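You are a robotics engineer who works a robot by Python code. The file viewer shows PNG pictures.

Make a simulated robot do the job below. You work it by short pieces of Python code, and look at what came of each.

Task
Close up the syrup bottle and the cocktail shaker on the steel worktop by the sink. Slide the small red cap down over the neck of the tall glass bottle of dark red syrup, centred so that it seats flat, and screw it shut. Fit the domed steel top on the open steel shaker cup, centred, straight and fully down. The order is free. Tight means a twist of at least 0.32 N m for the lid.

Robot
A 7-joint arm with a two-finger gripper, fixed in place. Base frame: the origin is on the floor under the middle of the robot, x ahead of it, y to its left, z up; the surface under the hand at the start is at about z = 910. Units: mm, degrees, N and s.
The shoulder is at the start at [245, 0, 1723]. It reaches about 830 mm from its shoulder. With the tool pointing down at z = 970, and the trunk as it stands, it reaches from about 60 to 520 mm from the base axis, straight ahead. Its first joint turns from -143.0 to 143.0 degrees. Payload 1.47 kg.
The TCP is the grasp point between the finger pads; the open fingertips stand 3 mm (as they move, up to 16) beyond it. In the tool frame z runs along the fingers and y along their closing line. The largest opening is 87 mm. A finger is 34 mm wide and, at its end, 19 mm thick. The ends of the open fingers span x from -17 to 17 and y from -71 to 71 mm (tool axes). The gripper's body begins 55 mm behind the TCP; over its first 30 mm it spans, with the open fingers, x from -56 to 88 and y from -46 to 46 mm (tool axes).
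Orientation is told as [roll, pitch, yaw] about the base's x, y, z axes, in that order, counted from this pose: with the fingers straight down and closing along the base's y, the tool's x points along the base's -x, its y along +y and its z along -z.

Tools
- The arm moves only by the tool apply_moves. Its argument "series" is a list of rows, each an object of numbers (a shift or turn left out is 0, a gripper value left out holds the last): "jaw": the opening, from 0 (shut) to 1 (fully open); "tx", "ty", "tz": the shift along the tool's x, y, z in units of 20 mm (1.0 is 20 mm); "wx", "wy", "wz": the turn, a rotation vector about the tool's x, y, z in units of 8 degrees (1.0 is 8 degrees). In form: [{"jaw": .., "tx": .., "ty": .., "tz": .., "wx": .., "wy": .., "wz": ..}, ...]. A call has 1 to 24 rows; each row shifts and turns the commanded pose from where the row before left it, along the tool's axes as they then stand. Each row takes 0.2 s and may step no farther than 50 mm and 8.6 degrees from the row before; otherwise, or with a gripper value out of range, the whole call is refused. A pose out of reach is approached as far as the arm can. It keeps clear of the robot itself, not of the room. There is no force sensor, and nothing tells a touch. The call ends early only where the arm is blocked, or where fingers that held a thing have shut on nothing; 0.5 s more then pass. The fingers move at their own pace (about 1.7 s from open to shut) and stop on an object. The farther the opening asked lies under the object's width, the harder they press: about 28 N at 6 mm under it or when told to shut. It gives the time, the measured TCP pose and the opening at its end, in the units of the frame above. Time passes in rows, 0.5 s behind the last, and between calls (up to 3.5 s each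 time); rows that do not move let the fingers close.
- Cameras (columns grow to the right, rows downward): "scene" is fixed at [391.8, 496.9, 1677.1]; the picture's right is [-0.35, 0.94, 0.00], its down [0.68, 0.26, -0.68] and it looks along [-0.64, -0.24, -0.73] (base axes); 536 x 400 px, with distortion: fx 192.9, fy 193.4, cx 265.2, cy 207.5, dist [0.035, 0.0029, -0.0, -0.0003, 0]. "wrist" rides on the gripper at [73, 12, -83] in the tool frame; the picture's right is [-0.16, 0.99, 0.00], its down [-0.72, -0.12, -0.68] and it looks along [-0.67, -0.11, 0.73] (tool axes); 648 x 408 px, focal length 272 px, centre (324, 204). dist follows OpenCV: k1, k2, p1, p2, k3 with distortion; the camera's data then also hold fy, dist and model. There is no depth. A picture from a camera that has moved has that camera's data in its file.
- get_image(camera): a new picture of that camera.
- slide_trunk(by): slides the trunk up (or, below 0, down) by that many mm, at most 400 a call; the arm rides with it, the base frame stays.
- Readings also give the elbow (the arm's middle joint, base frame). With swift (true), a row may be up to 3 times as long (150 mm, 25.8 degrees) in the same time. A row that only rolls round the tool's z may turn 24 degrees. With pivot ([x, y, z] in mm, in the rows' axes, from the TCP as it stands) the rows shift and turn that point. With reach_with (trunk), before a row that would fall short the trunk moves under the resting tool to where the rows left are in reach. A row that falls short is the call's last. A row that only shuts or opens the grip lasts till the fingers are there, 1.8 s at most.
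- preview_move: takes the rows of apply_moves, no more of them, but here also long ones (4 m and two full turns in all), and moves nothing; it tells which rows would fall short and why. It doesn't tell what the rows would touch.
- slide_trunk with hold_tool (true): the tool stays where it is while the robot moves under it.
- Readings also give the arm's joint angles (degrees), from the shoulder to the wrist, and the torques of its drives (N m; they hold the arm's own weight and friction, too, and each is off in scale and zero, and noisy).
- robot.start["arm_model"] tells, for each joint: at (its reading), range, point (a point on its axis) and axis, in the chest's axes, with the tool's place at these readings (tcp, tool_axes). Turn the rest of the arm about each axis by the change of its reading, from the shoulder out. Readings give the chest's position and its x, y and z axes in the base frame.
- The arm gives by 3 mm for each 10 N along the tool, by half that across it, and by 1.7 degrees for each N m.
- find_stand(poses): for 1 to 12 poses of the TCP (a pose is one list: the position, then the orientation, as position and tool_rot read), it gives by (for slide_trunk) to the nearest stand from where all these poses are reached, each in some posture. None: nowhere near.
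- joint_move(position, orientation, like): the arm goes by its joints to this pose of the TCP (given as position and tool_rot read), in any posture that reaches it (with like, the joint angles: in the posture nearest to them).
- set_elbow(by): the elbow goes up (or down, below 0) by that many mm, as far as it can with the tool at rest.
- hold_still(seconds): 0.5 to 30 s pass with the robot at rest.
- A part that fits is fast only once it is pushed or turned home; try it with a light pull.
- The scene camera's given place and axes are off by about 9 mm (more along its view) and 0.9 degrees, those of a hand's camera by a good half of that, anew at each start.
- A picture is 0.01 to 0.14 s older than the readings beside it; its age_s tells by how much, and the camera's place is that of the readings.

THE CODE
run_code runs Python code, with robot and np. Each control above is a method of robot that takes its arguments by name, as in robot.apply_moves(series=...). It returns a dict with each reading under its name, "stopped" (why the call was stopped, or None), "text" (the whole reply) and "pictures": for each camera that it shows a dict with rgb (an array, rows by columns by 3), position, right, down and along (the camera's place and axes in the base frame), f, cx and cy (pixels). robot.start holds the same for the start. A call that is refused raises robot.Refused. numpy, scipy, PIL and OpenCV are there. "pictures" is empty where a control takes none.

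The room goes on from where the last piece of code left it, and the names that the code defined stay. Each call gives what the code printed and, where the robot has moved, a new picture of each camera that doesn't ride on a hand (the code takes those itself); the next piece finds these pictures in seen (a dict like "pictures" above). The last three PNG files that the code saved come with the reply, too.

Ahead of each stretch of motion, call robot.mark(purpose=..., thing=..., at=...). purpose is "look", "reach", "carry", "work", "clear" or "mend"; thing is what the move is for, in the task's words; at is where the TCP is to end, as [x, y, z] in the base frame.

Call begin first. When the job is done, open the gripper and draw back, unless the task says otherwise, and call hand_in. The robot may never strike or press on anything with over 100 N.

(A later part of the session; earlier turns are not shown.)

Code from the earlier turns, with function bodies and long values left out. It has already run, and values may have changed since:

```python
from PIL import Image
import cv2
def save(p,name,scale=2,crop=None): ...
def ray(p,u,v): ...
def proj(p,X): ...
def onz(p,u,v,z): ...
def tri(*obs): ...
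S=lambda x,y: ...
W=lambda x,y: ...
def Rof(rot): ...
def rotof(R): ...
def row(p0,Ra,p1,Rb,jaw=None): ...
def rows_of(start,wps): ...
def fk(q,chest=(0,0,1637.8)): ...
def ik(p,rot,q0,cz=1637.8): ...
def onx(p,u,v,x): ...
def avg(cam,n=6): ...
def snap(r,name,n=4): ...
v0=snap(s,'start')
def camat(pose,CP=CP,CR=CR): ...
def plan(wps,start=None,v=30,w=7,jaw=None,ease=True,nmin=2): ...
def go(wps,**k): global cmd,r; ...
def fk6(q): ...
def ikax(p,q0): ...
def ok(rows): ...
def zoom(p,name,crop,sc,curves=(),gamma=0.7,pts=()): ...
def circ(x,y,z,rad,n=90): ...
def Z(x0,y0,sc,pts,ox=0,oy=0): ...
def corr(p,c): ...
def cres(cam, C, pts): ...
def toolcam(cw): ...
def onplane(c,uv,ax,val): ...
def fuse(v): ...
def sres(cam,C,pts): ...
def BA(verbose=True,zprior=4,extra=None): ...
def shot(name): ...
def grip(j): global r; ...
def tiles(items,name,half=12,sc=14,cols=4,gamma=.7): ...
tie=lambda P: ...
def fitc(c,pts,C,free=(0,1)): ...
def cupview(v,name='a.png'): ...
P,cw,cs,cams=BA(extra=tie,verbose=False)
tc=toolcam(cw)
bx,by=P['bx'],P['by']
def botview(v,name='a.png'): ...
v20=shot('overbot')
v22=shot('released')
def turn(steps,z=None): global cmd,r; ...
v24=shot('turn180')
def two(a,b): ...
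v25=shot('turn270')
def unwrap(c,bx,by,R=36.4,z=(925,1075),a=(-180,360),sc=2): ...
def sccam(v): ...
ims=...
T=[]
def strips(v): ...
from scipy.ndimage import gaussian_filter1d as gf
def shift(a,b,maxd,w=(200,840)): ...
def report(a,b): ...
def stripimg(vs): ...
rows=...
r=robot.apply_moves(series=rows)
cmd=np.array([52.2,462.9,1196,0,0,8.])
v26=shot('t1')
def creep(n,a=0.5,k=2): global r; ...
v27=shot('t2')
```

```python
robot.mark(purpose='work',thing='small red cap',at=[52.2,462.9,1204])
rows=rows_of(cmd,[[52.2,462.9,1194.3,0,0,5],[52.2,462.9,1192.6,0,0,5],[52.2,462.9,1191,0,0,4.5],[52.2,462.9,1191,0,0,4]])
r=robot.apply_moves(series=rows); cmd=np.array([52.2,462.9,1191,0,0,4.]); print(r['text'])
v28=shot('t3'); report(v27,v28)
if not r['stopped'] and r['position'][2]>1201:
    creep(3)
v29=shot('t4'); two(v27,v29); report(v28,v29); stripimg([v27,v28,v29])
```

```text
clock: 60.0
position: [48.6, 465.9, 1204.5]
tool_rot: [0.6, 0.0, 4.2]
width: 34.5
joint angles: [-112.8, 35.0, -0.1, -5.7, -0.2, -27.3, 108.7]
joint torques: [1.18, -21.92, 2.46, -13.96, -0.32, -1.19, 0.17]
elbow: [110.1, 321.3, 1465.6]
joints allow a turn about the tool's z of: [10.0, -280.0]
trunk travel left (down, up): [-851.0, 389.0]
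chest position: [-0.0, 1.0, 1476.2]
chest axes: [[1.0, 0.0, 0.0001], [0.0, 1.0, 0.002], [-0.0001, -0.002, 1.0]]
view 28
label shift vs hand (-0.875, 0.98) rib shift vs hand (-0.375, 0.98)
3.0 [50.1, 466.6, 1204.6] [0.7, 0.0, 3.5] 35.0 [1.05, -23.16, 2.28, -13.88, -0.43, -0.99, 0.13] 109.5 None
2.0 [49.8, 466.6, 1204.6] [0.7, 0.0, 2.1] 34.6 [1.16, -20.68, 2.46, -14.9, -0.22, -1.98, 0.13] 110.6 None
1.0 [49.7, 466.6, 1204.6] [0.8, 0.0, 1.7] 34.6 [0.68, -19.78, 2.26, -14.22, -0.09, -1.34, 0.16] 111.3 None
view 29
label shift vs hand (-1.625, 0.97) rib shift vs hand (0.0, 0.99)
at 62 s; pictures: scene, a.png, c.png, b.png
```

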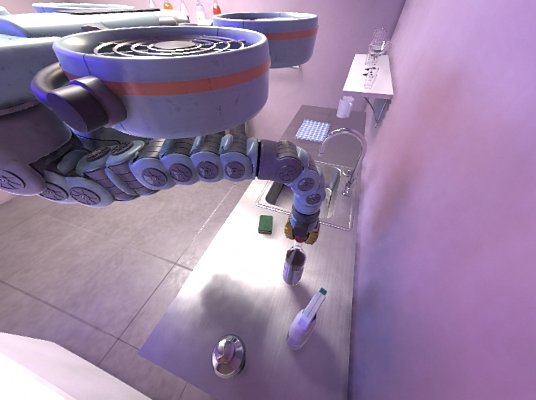

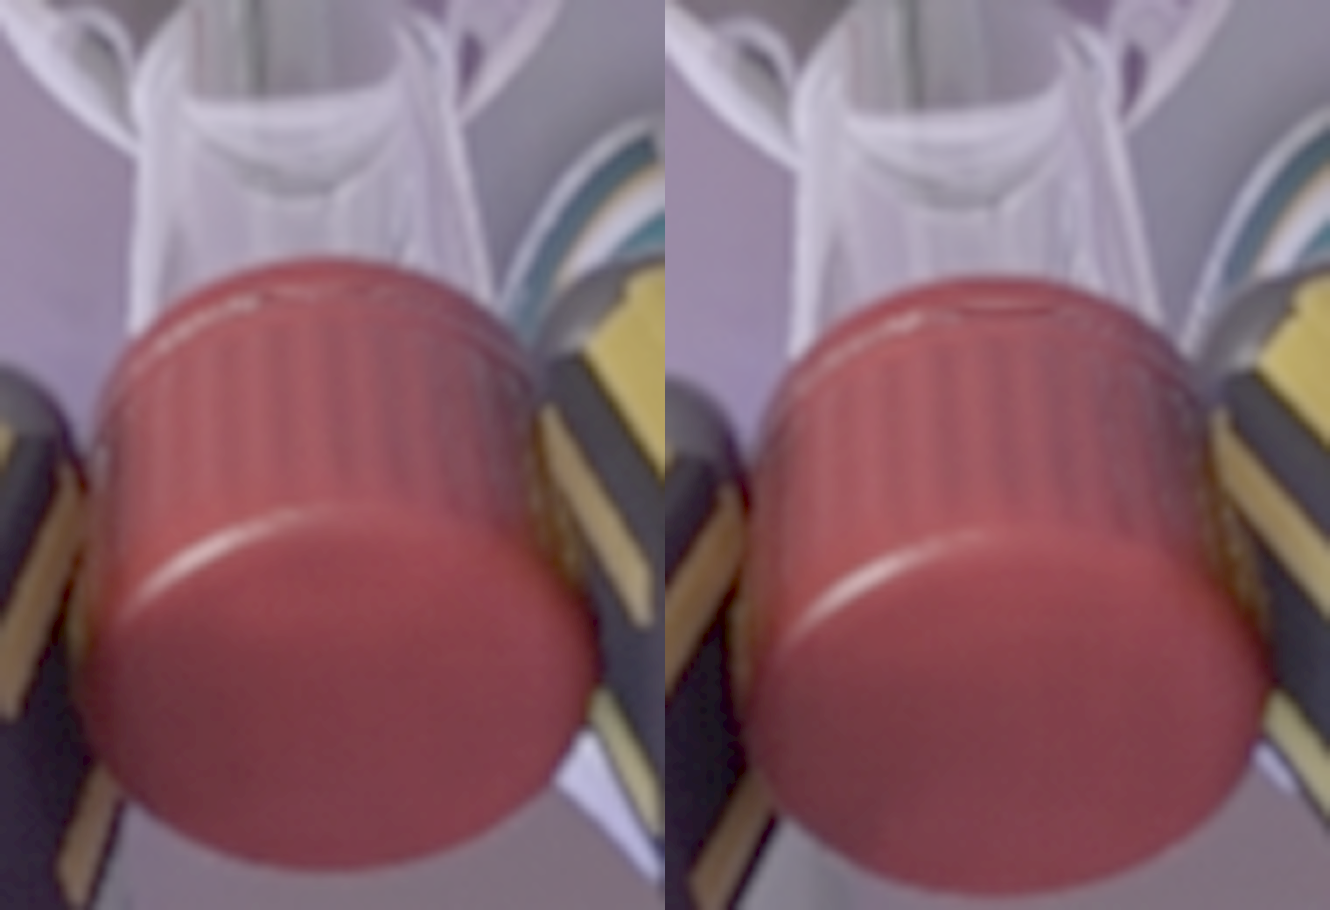

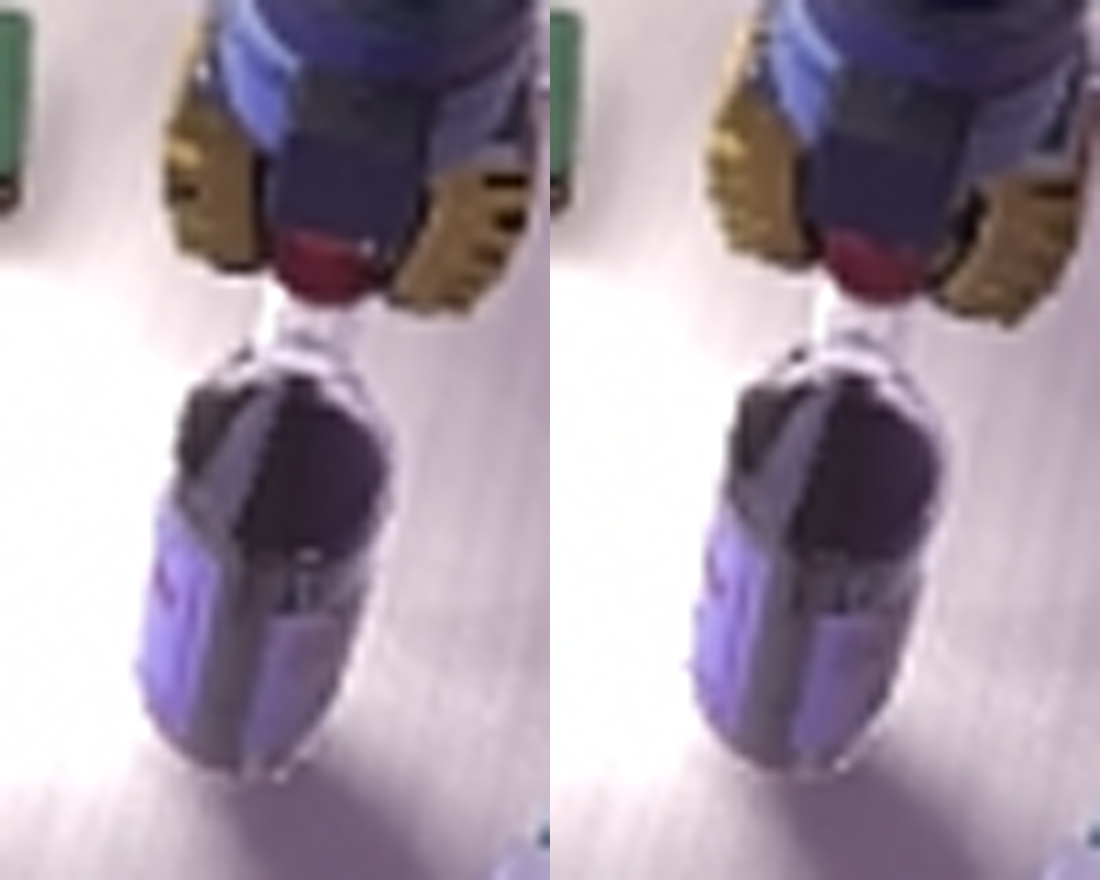

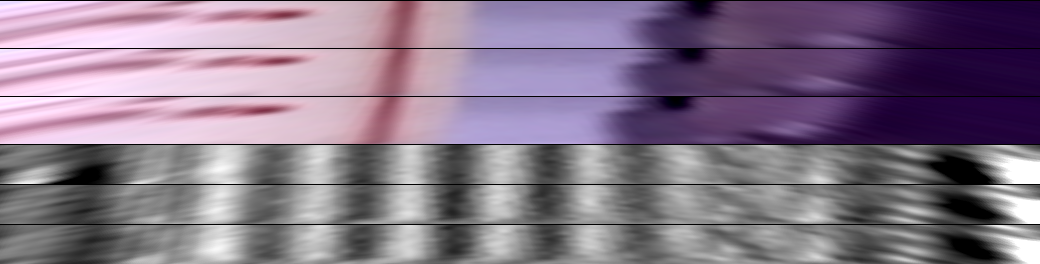

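```python
ims=[zoom(v['w'],None,(275,0,385,70),6,gamma=.6) for v in (v25,v26,v27,v29)]
Image.fromarray(np.vstack([np.hstack(ims[:2]),np.hstack(ims[2:])])).save('a.png')
def patchshift(a,b,box):
    x0,y0,x1,y1=box
    A=cv2.cvtColor(a,cv2.COLOR_RGB2GRAY).astype(np.float32); B=cv2.cvtColor(b,cv2.COLOR_RGB2GRAY).astype(np.float32)
    Wm=np.array([[1,0,x0],[0,1,y0]],np.float32)
    cc,Wm=cv2.findTransformECC(A[y0:y1,x0:x1],B,Wm,cv2.MOTION_TRANSLATION,(3,200,1e-6),None,3)
    return np.array([Wm[0,2]-x0,Wm[1,2]-y0]).round(2),round(cc,2)
for a,b in ((v25,v26),(v26,v27),(v27,v28),(v28,v29)):
    print(b['name'],[patchshift(a['w']['rgb'],b['w']['rgb'],bx_) for bx_ in ((280,55,292,100),(368,55,382,100),(312,0,345,6),(311,8,326,30))])
```

```text
t1 [(array([-1.09,  2.88], dtype=float32), 0.97), (array([-0.44,  1.15], dtype=float32), 0.96), (array([-1.71,  1.72], dtype=float32), 0.99), (array([-1.12,  1.23], dtype=float32), 0.99)]
t2 [(array([ 0.25, -0.11], dtype=float32), 0.99), (array([ 0.35, -0.1 ], dtype=float32), 0.97), (array([0.11, 0.23], dtype=float32), 1.0), (array([-0.74,  0.67], dtype=float32), 0.99)]
t3 [(array([-0.56,  1.38], dtype=float32), 0.99), (array([0.05, 1.01], dtype=float32), 0.98), (array([-0.73,  1.13], dtype=float32), 0.99), (array([-0.57,  1.19], dtype=float32), 0.99)]
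t4 [(array([-0.54, -0.24], dtype=float32), 0.99), (array([-0.36,  0.08], dtype=float32), 0.94), (array([-1.18,  0.21], dtype=float32), 0.99), (array([-0.86,  0.8 ], dtype=float32), 0.99)]
at 62 s; pictures: a.png
```

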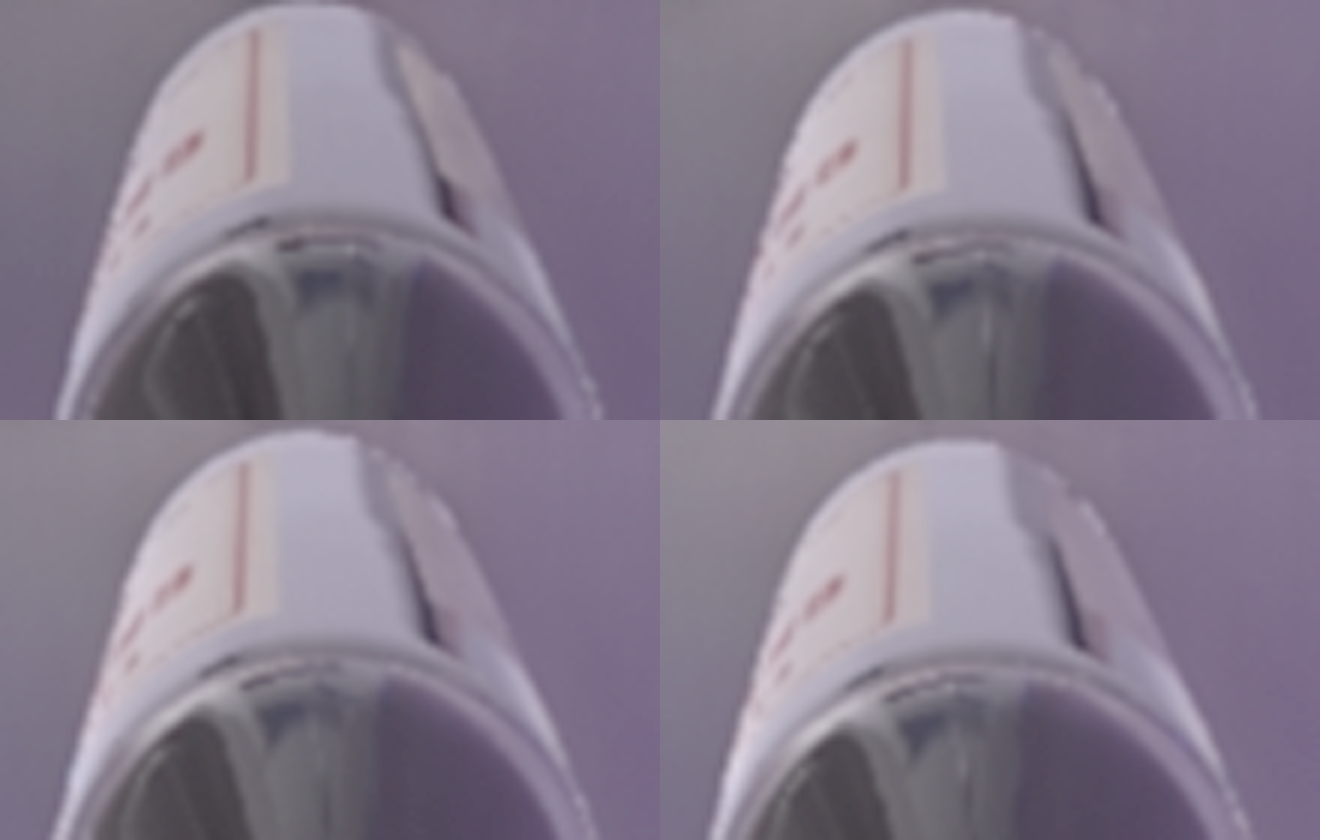

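```python
print(r['clock'])
prev=v29['w']
for i in range(4):
    h=robot.hold_still(seconds=0.5); w=avg('wrist',3)
    print(h['clock'],h['position'],h['tool_rot'],h['joint torques'],h['joint angles'][6])
    print('   ',[patchshift(v29['w']['rgb'],w['rgb'],bx_)[0].tolist() for bx_ in ((130,215,190,265),(311,8,326,30),(318,155,352,180))])
save(w,'b.png',2)
```

```text
61.8
62.3 [49.7, 466.6, 1204.6] [0.9, -0.1, 1.5] [0.71, -19.24, 1.97, -14.97, -0.11, -1.12, 0.15] 111.4
    [[1.2899999618530273, 1.1200000047683716], [-1.100000023841858, 0.5400000214576721], [0.009999999776482582, 0.3199999928474426]]
62.8 [49.7, 466.7, 1204.7] [0.9, -0.1, 1.5] [0.79, -19.42, 2.11, -15.04, -0.08, -1.08, 0.17] 111.4
    [[1.4299999475479126, 1.2799999713897705], [-1.1799999475479126, 0.6600000262260437], [-0.03999999910593033, 0.4000000059604645]]
63.3 [49.7, 466.7, 1204.7] [0.9, 0.0, 1.4] [0.99, -18.98, 2.02, -15.05, -0.06, -1.0, 0.11] 111.5
    [[1.5199999809265137, 1.2899999618530273], [-1.190000057220459, 0.6399999856948853], [-0.03999999910593033, 0.4399999976158142]]
63.8 [49.7, 466.7, 1204.7] [0.9, 0.0, 1.4] [0.84, -19.09, 1.75, -14.36, -0.07, -1.06, 0.12] 111.5
    [[1.5800000429153442, 1.4199999570846558], [-1.190000057220459, 0.6600000262260437], [-0.03999999910593033, 0.4300000071525574]]
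at 64 s; pictures: scene, b.png
```

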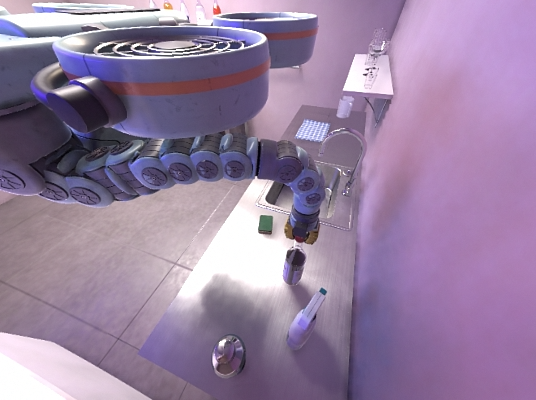

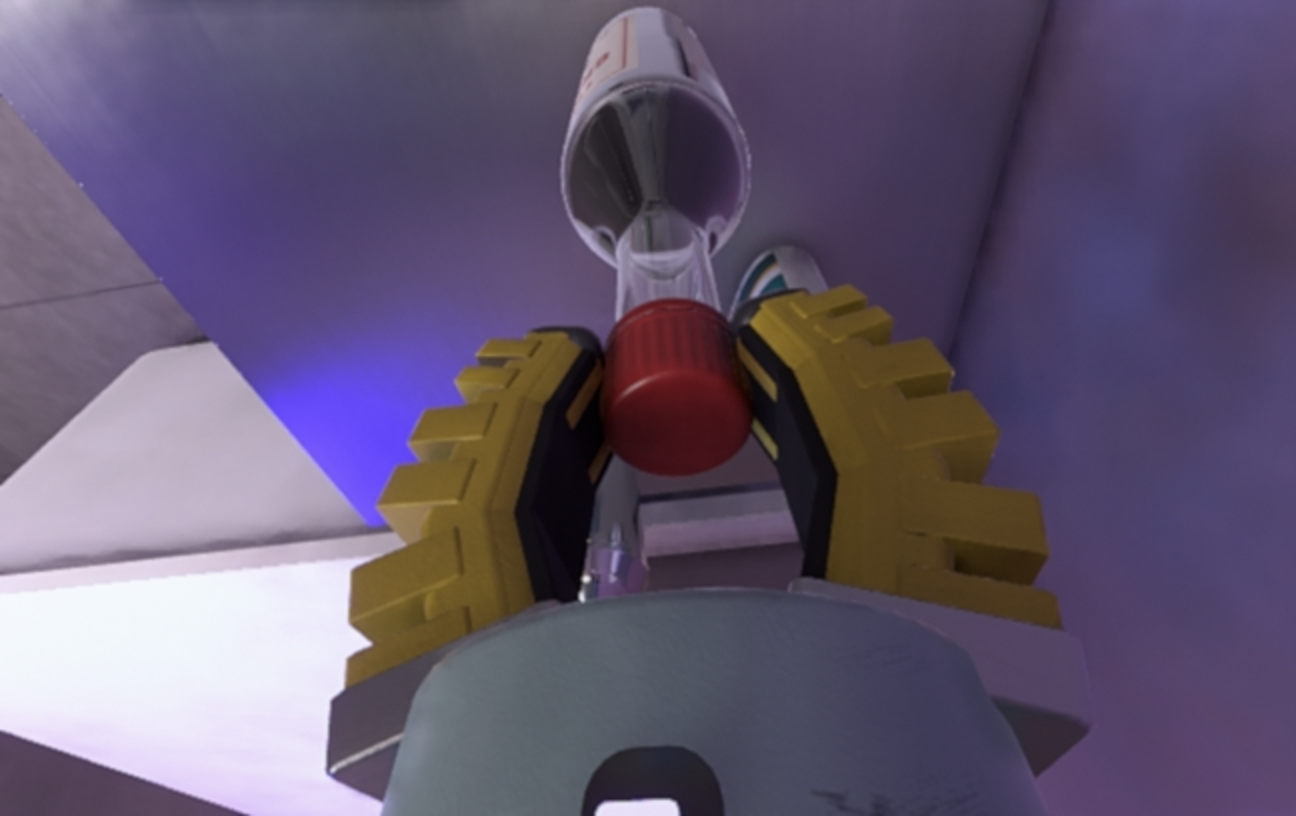

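```python
r=h; v30=shot('t5')
ims=[]
for v in (v20,v22,v24,v25,v27,v30):
    c=corr(v['w'],cw)
    M=np.stack([c[k] for k in('right','down','along')],1)@np.stack([tc[k] for k in('right','down','along')],1).T
    tcp=c['position']-M@tc['position']; v['tcp']=tcp; v['M']=M
    print(v['name'],tcp.round(1),rotof(M).round(2))
    ims.append(zoom(v['w'],None,(290,0,366,40),8,gamma=.7))
Image.fromarray(np.vstack([np.hstack(ims[i:i+2]) for i in (0,2,4)])).save('a.png')
ims=[zoom(v['w'],None,(298,116,374,180),7,gamma=.6) for v in (v20,v22,v24,v25,v27,v30)]
Image.fromarray(np.vstack([np.hstack(ims[i:i+2]) for i in (0,2,4)])).save('b.png')
ims=[zoom(v['sc'],None,(277,236,309,290),10,gamma=1) for v in (v0,v24,v25,v26,v27,v28,v29,v30)]
Image.fromarray(np.vstack([np.hstack(ims[i:i+4]) for i in (0,4)])).save('c.png')
```

```text
view 30
overbot [  50.5  461.5 1230.5] [-7.000e-02 -2.800e-01 -7.599e+01]
released [  51.4  462.3 1209.9] [ -0.18   0.12 -76.22]
turn180 [  52.3  463.2 1208.8] [ -0.13   0.21 103.99]
turn270 [  52.4  464.8 1207.4] [ 0.14 -0.43 13.9 ]
t2 [  50.   464.4 1206.6] [ 0.4  -0.3   5.38]
t5 [  50.   466.2 1204.7] [ 0.98 -0.05  1.4 ]
at 64 s; pictures: a.png, b.png, c.png
```

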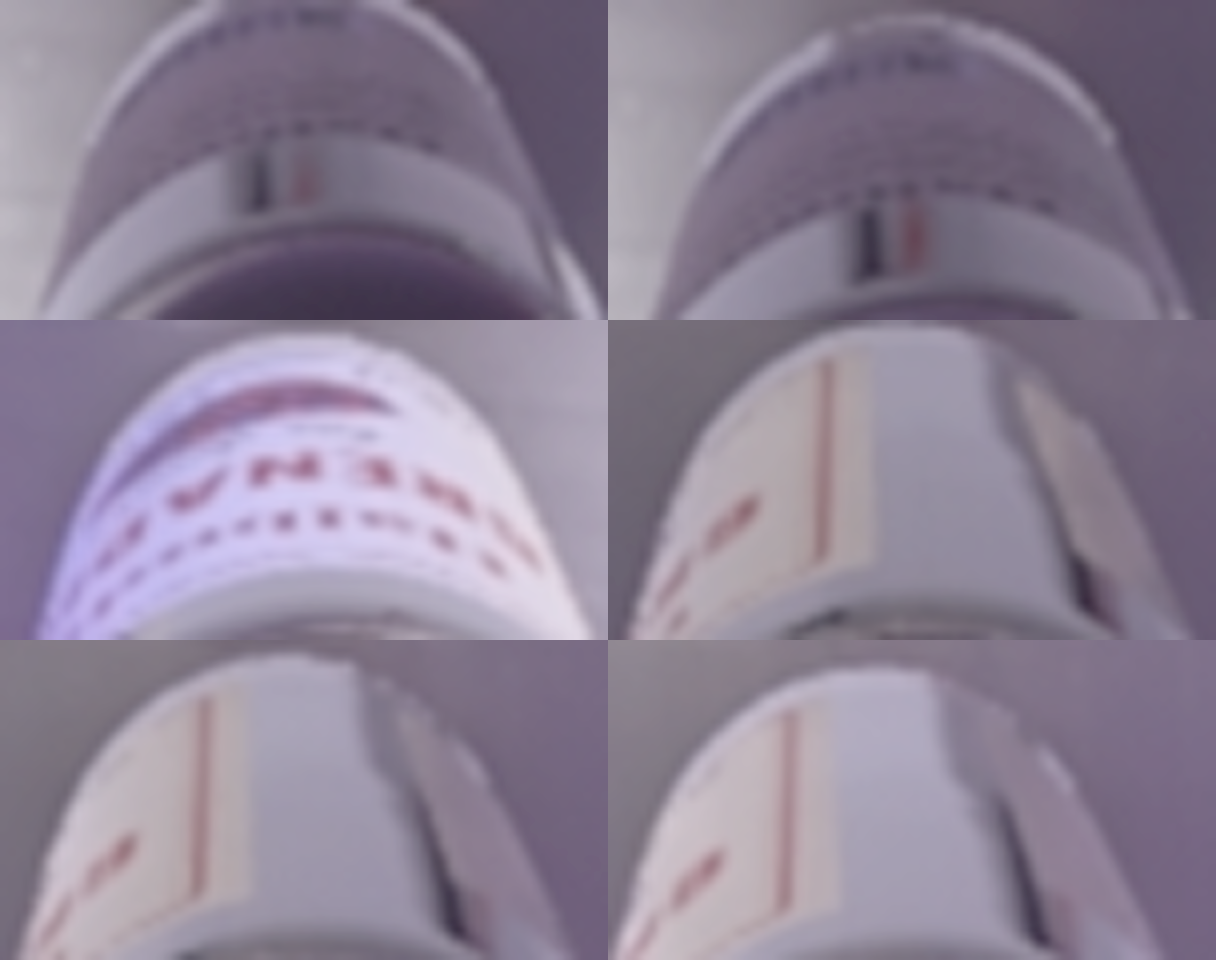

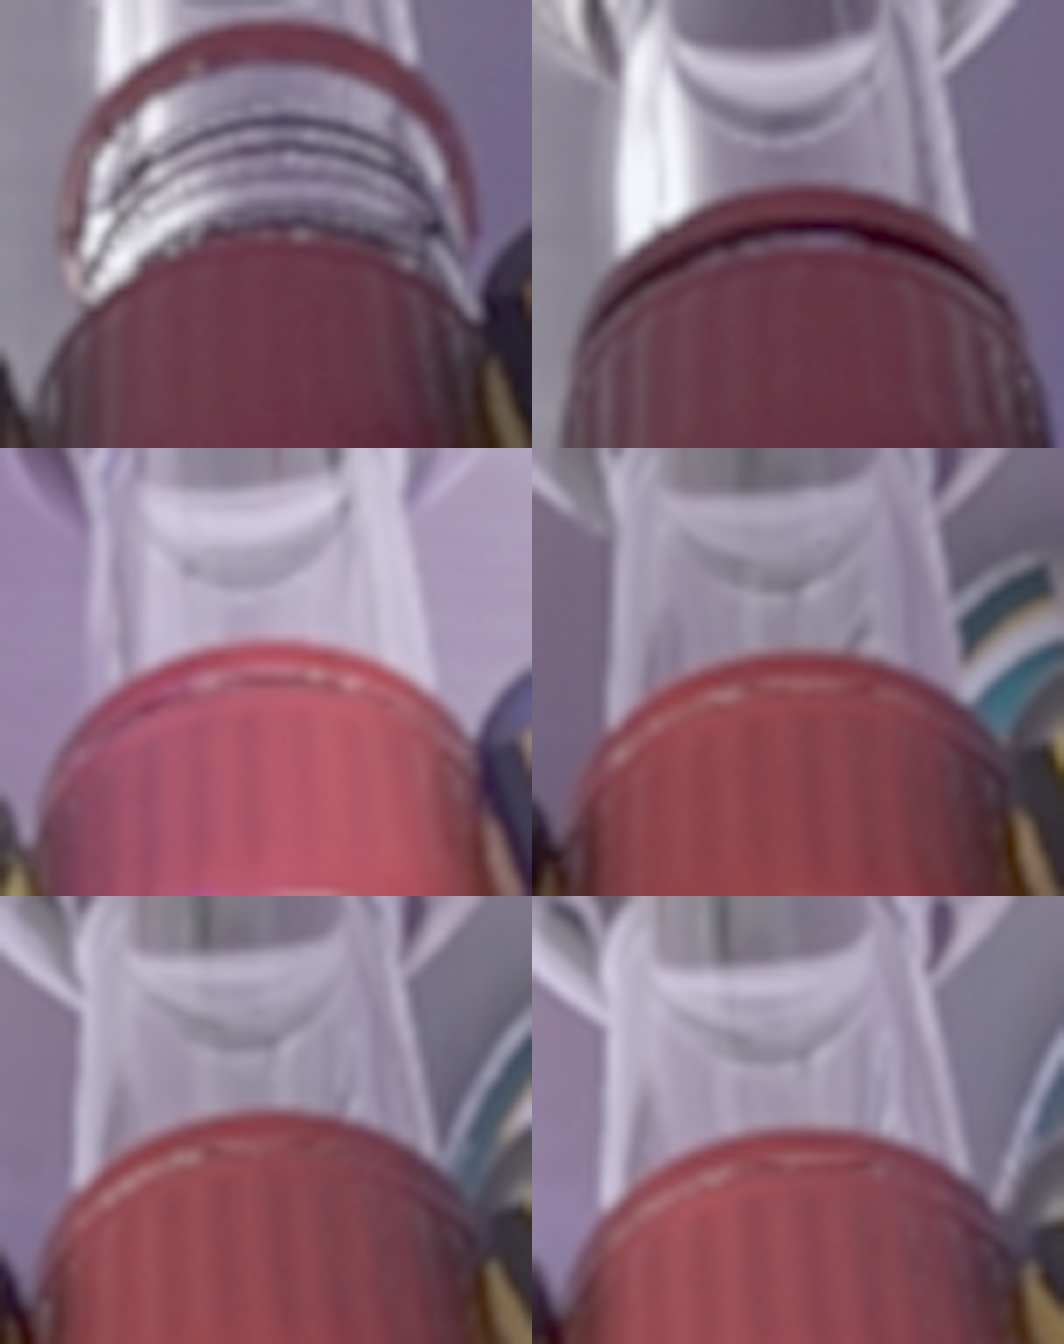

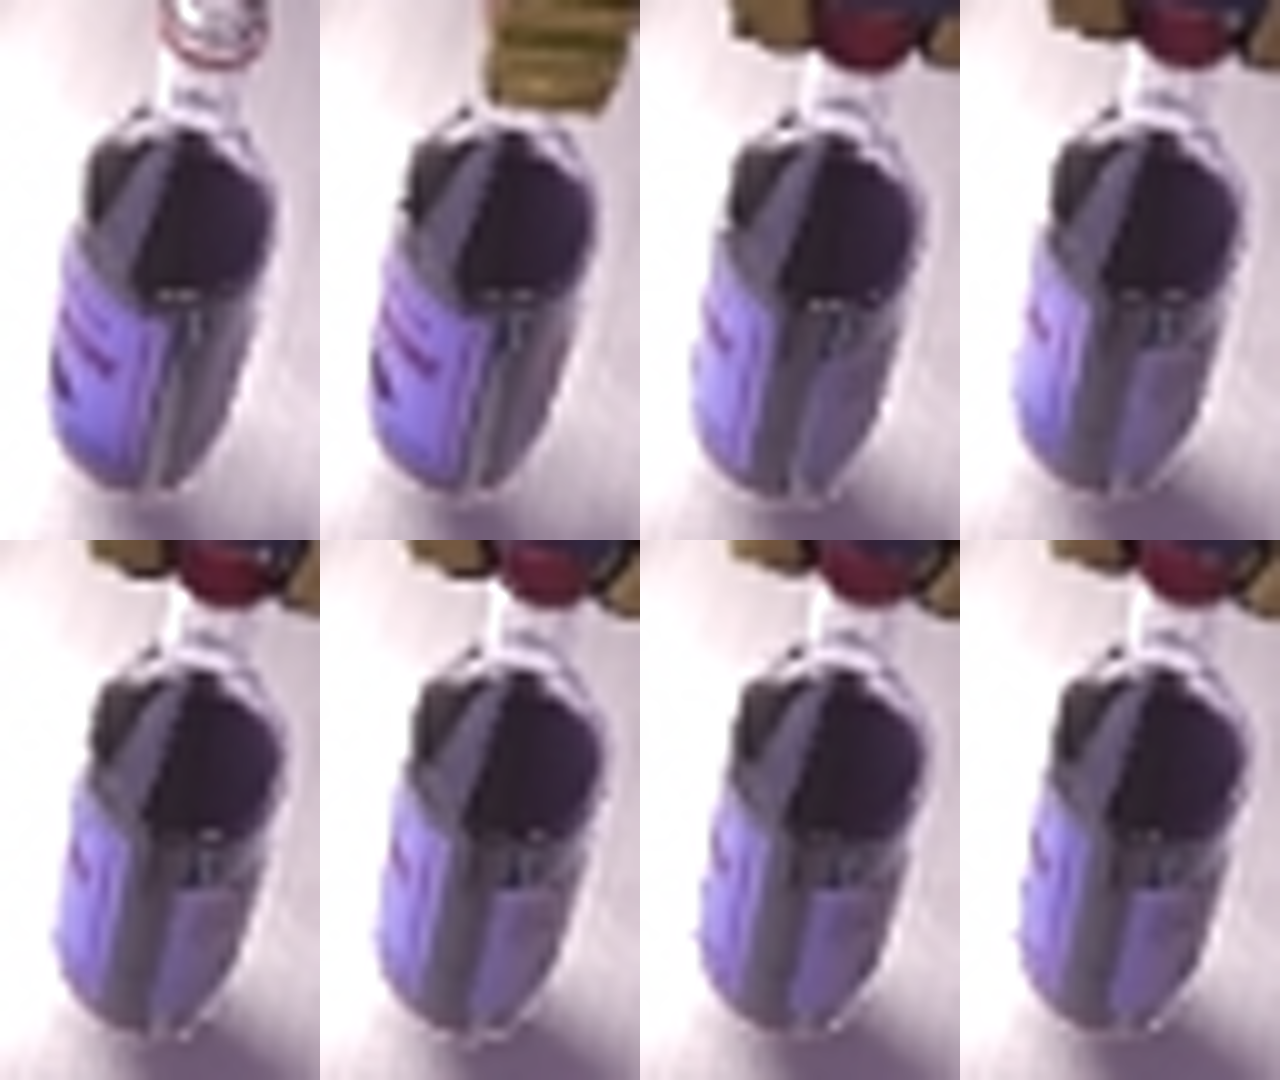

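```python
B={'overbot':Z(290,0,8,[(88,140),(120,75),(165,30),(215,0),(385,0),(440,33),(480,75)]),
'released':Z(290,0,8,[(700,165),(735,105),(790,55),(850,23),(915,13),(985,24),(1050,62),(1105,120)],608,0),
'turn180':Z(290,0,8,[(100,470),(135,420),(190,370),(245,342),(310,333),(385,347),(445,385),(490,437)],0,320),
'turn270':Z(290,0,8,[(690,455),(722,405),(770,362),(830,332),(900,323),(970,335),(1030,365),(1085,420)],608,320),
't2':Z(290,0,8,[(75,785),(105,735),(155,692),(215,663),(285,653),(355,665),(415,700),(465,745)],0,640),
't5':Z(290,0,8,[(662,800),(692,750),(745,705),(805,675),(875,666),(940,676),(1005,708),(1055,755)],608,640)}
Rg={'overbot':Z(298,116,7,[(70,165),(110,100),(180,45),(270,22),(350,38),(420,85),(465,160)]),
'released':Z(298,116,7,[(585,320),(630,255),(705,205),(795,186),(880,198),(960,240),(1010,305)],532,0),
'turn180':Z(298,116,7,[(55,780),(100,715),(175,660),(270,639),(355,652),(430,692),(478,745)],0,448),
'turn270':Z(298,116,7,[(580,780),(625,720),(700,670),(795,650),(880,662),(960,703),(1005,755)],532,448),
't2':Z(298,116,7,[(45,1245),(92,1180),(168,1130),(262,1110),(350,1122),(430,1163),(478,1220)],0,896),
't5':Z(298,116,7,[(572,1265),(622,1198),(700,1148),(795,1129),(885,1141),(965,1185),(1012,1240)],532,896)}
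def lean(v,b,g,dz=0):
    c=corr(v['w'],cw)
    Cb,e1,_=fitc(c,b,[bx,by,P['bz0'],P['br']]); Cr,e2,_=fitc(c,g,[bx,by,1185.5+dz,15.75])
    print(v['name'],'base',Cb[:2],e1,'neck',Cr[:2],e2,'lean',(Cr-Cb)[:2].round(1)); return Cb[:2],Cr[:2]
for v in (v20,v22,v24,v25,v27,v30): lean(v,B[v['name']],Rg[v['name']])
for v in (v24,v25,v26,v27,v28,v29,v30): print(v['name'],patchshift(v0['sc']['rgb'],v['sc']['rgb'],(283,250,308,264)),patchshift(v25['sc']['rgb'],v['sc']['rgb'],(280,278,302,288)))
```

```text
overbot base [ 50.85 461.87] 0.38 neck [ 51.3  462.11] 0.36 lean [0.4 0.2]
released base [ 51.43 462.84] 0.22 neck [ 51.28 462.04] 0.23 lean [-0.1 -0.8]
turn180 base [ 52.21 462.11] 0.12 neck [ 52.1  463.16] 0.34 lean [-0.1  1.1]
turn270 base [ 52.72 464.39] 0.32 neck [ 52.42 464.52] 0.18 lean [-0.3  0.1]
t2 base [ 50.57 463.95] 0.31 neck [ 50.29 464.2 ] 0.13 lean [-0.3  0.2]
t5 base [ 49.89 466.  ] 0.39 neck [ 50.36 465.98] 0.13 lean [ 0.5 -0. ]
turn180 (array([0.17, 0.31], dtype=float32), 1.0) (array([-0.74,  0.1 ], dtype=float32), 0.98)
turn270 (array([0.58, 0.76], dtype=float32), 0.99) (array([0.03, 0.03], dtype=float32), 1.0)
t1 (array([0.82, 0.23], dtype=float32), 1.0) (array([ 0.17, -0.7 ], dtype=float32), 1.0)
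t2 (array([0.91, 0.22], dtype=float32), 1.0) (array([ 0.32, -0.73], dtype=float32), 1.0)
t3 (array([1.02, 0.15], dtype=float32), 0.99) (array([ 0.37, -0.83], dtype=float32), 0.99)
t4 (array([1.22, 0.17], dtype=float32), 0.99) (array([ 0.59, -0.84], dtype=float32), 0.99)
t5 (array([1.27, 0.17], dtype=float32), 0.99) (array([ 0.61, -0.84], dtype=float32), 0.99)
at 64 s; pictures: none, as the robot has not moved
```

```python
def press(tgt,n=4):
    global r,cmd
    tgt=np.array(tgt,float); rows=rows_of(cmd,[list(cmd+(tgt-cmd)*(i+1)/n) for i in range(n)])
    r=robot.apply_moves(series=rows); cmd=tgt
    print(cmd.round(1).tolist(),r['position'],r['tool_rot'],r['width'],r['joint torques'],r['stopped'])
def creep(n,a=0.5,k=3):
    for i in range(n):
        press(cmd-[0,0,0,0,0,a*k],k)
        if r['stopped'] or r['position'][2]<1196: break
robot.mark(purpose='work',thing='small red cap',at=[50,466,1203])
press([52.8,461.7,1187,-0.7,-0.1,0])
v31=shot('t6'); report(v30,v31)
if not r['stopped'] and r['position'][2]>1199: creep(3)
v32=shot('t7'); two(v30,v32); report(v31,v32)
```

```text
[52.8, 461.7, 1187.0, -0.7, -0.1, 0.0] [49.4, 465.8, 1201.6] [0.2, 0.0, 0.3] 39.0 [1.21, -23.11, 1.79, -19.04, 0.01, -0.85, 0.19] None
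view 31
label shift vs hand (2.625, 0.91) rib shift vs hand (-0.25, 0.95)
[52.8, 461.7, 1187.0, -0.7, -0.1, -1.5] [49.2, 466.2, 1201.6] [0.3, 0.0, -1.2] 39.0 [0.5, -22.96, 2.06, -15.94, 0.09, -0.75, 0.15] None
[52.8, 461.7, 1187.0, -0.7, -0.1, -3.0] [49.4, 466.1, 1201.5] [0.3, 0.0, -2.3] 39.0 [0.57, -26.06, 1.94, -20.3, 0.02, -2.75, 0.23] None
[52.8, 461.7, 1187.0, -0.7, -0.1, -4.5] [49.7, 466.2, 1201.7] [0.4, 0.1, -4.0] 38.1 [0.23, -25.15, 1.83, -19.22, 0.14, -3.42, 0.2] None
view 32
label shift vs hand (-1.0, 0.99) rib shift vs hand (-0.25, 0.98)
at 67 s; pictures: scene, a.png, c.png, b.png
```

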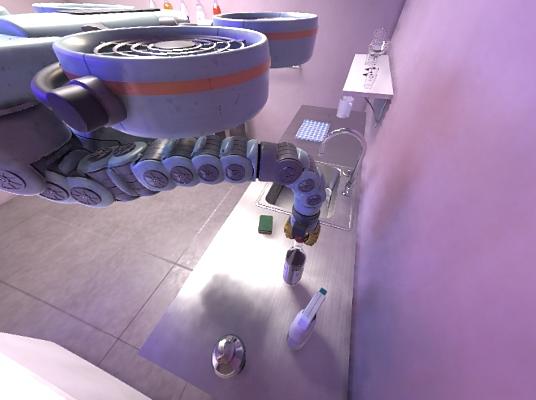

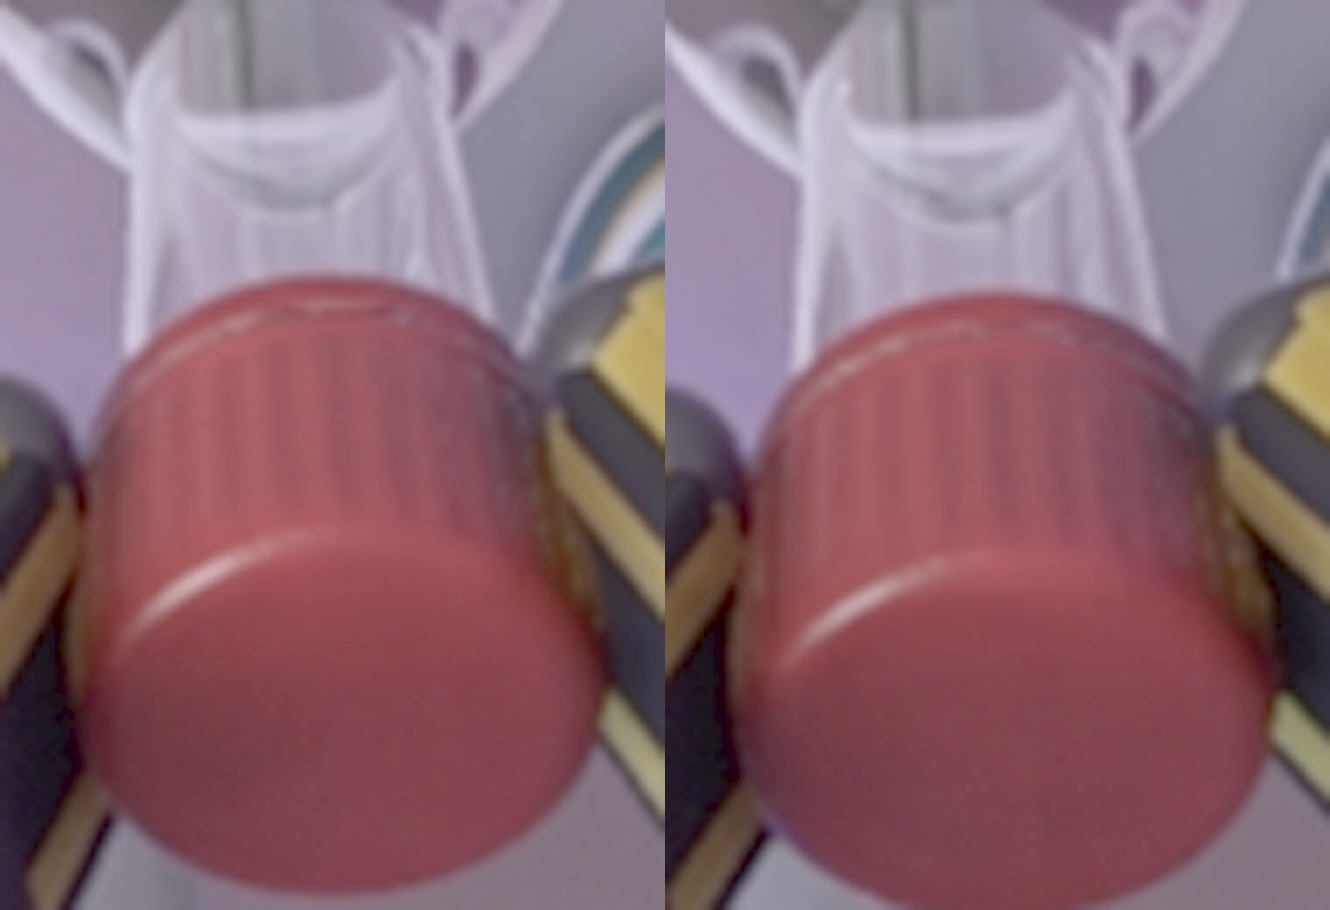

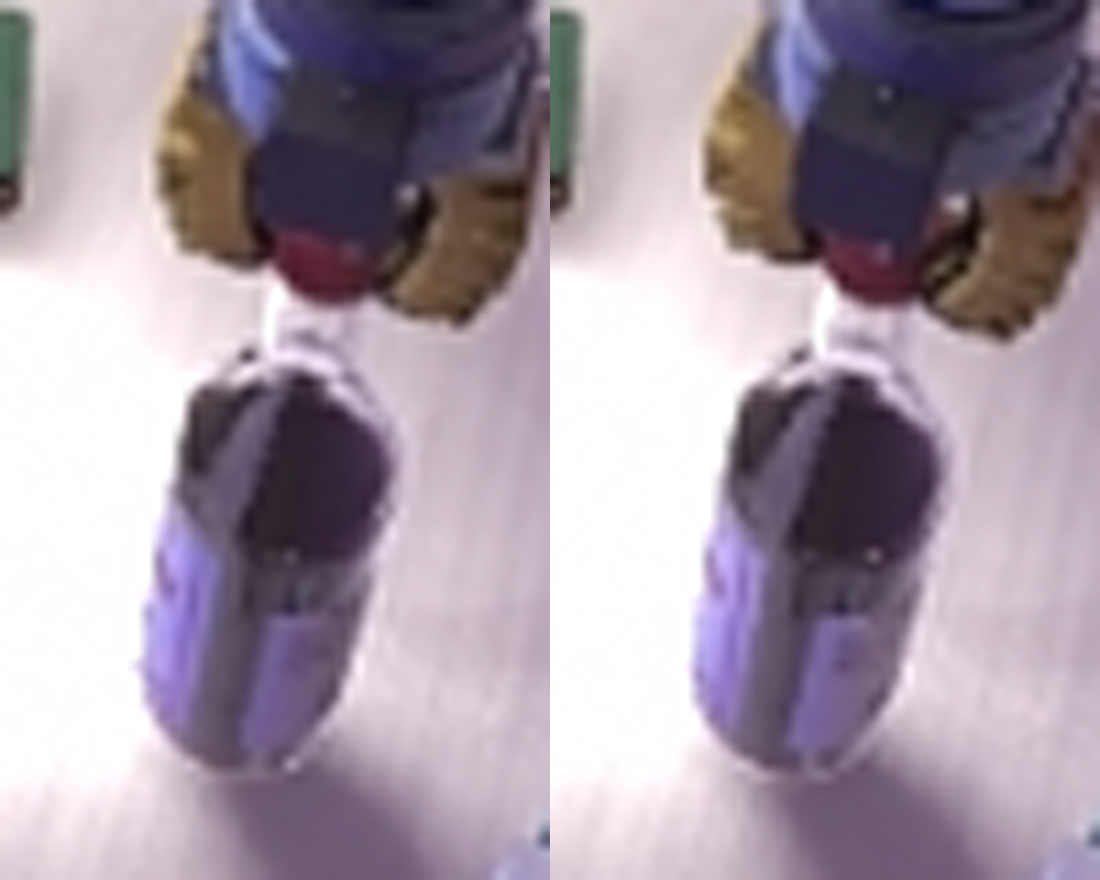

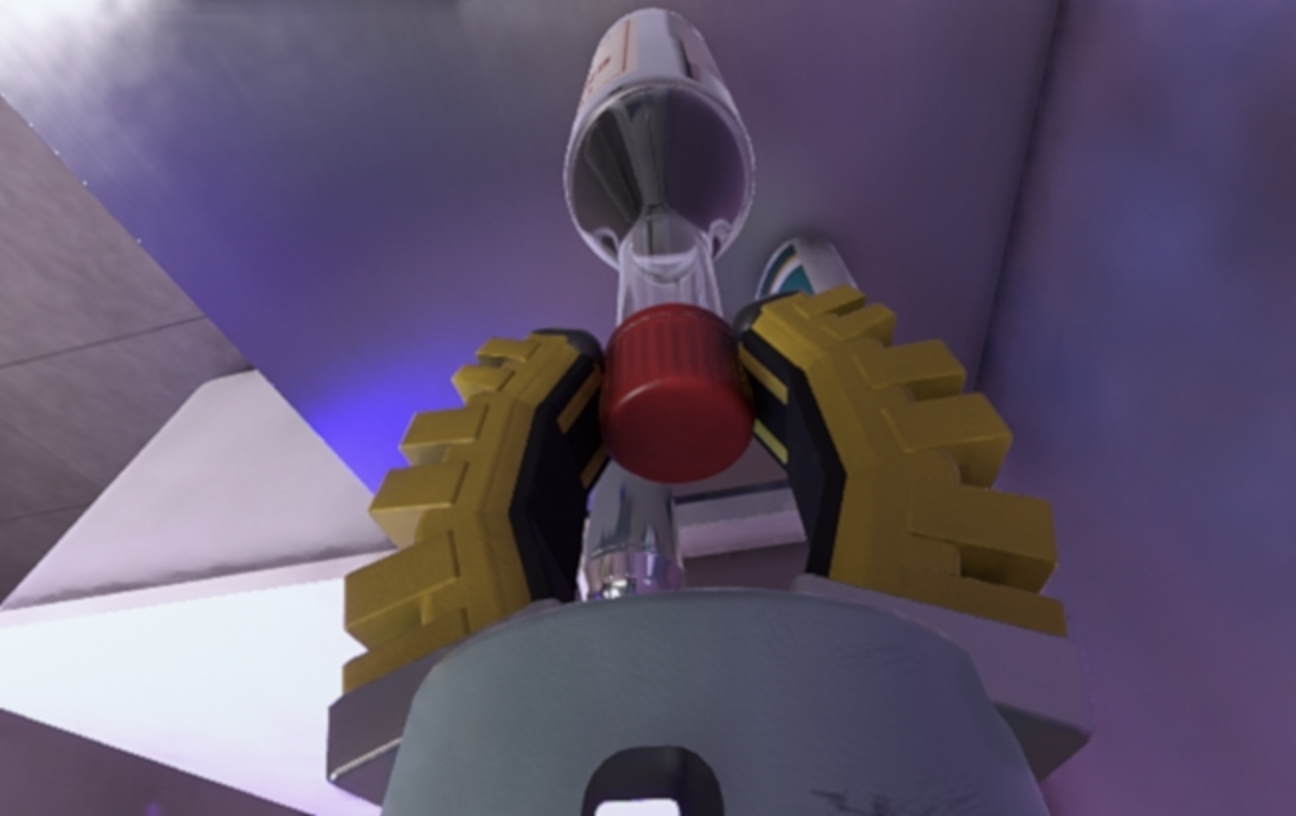

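```python
robot.mark(purpose='work',thing='small red cap',at=[50,466,1199])
press([53.3,460.7,1181,-1.1,-0.2,-5.5],5)
v33=shot('t8'); report(v32,v33)
if not r['stopped'] and r['position'][2]>1194:
    for i in range(3):
        press(cmd-[0,0,0,0,0,1.5],3)
        if r['stopped'] or r['position'][2]<1192: break
v34=shot('t9'); two(v32,v34); report(v33,v34)
```

```text
[53.3, 460.7, 1181.0, -1.1, -0.2, -5.5] [49.7, 466.1, 1198.0] [0.1, 0.4, -5.1] 45.5 [0.71, -32.33, 2.12, -21.08, -0.08, -3.61, 0.24] None
view 33
label shift vs hand (0.625, 0.99) rib shift vs hand (-0.25, 0.82)
[53.3, 460.7, 1181.0, -1.1, -0.2, -7.0] [49.8, 466.0, 1197.9] [0.0, 0.5, -6.4] 45.4 [0.92, -30.86, 2.19, -21.74, -0.13, -2.87, 0.28] None
[53.3, 460.7, 1181.0, -1.1, -0.2, -8.5] [49.8, 466.1, 1197.7] [0.0, 0.3, -7.8] 45.0 [-0.12, -29.31, 1.64, -19.73, 0.15, -2.91, 0.27] None
[53.3, 460.7, 1181.0, -1.1, -0.2, -10.0] [50.0, 466.0, 1197.6] [0.1, 0.4, -9.4] 45.0 [0.22, -29.54, 1.25, -21.89, 0.3, -3.85, 0.24] None
view 34
label shift vs hand (-3.0, 0.91) rib shift vs hand (-2.125, 0.54)
at 71 s; pictures: scene, a.png, c.png, b.png
```

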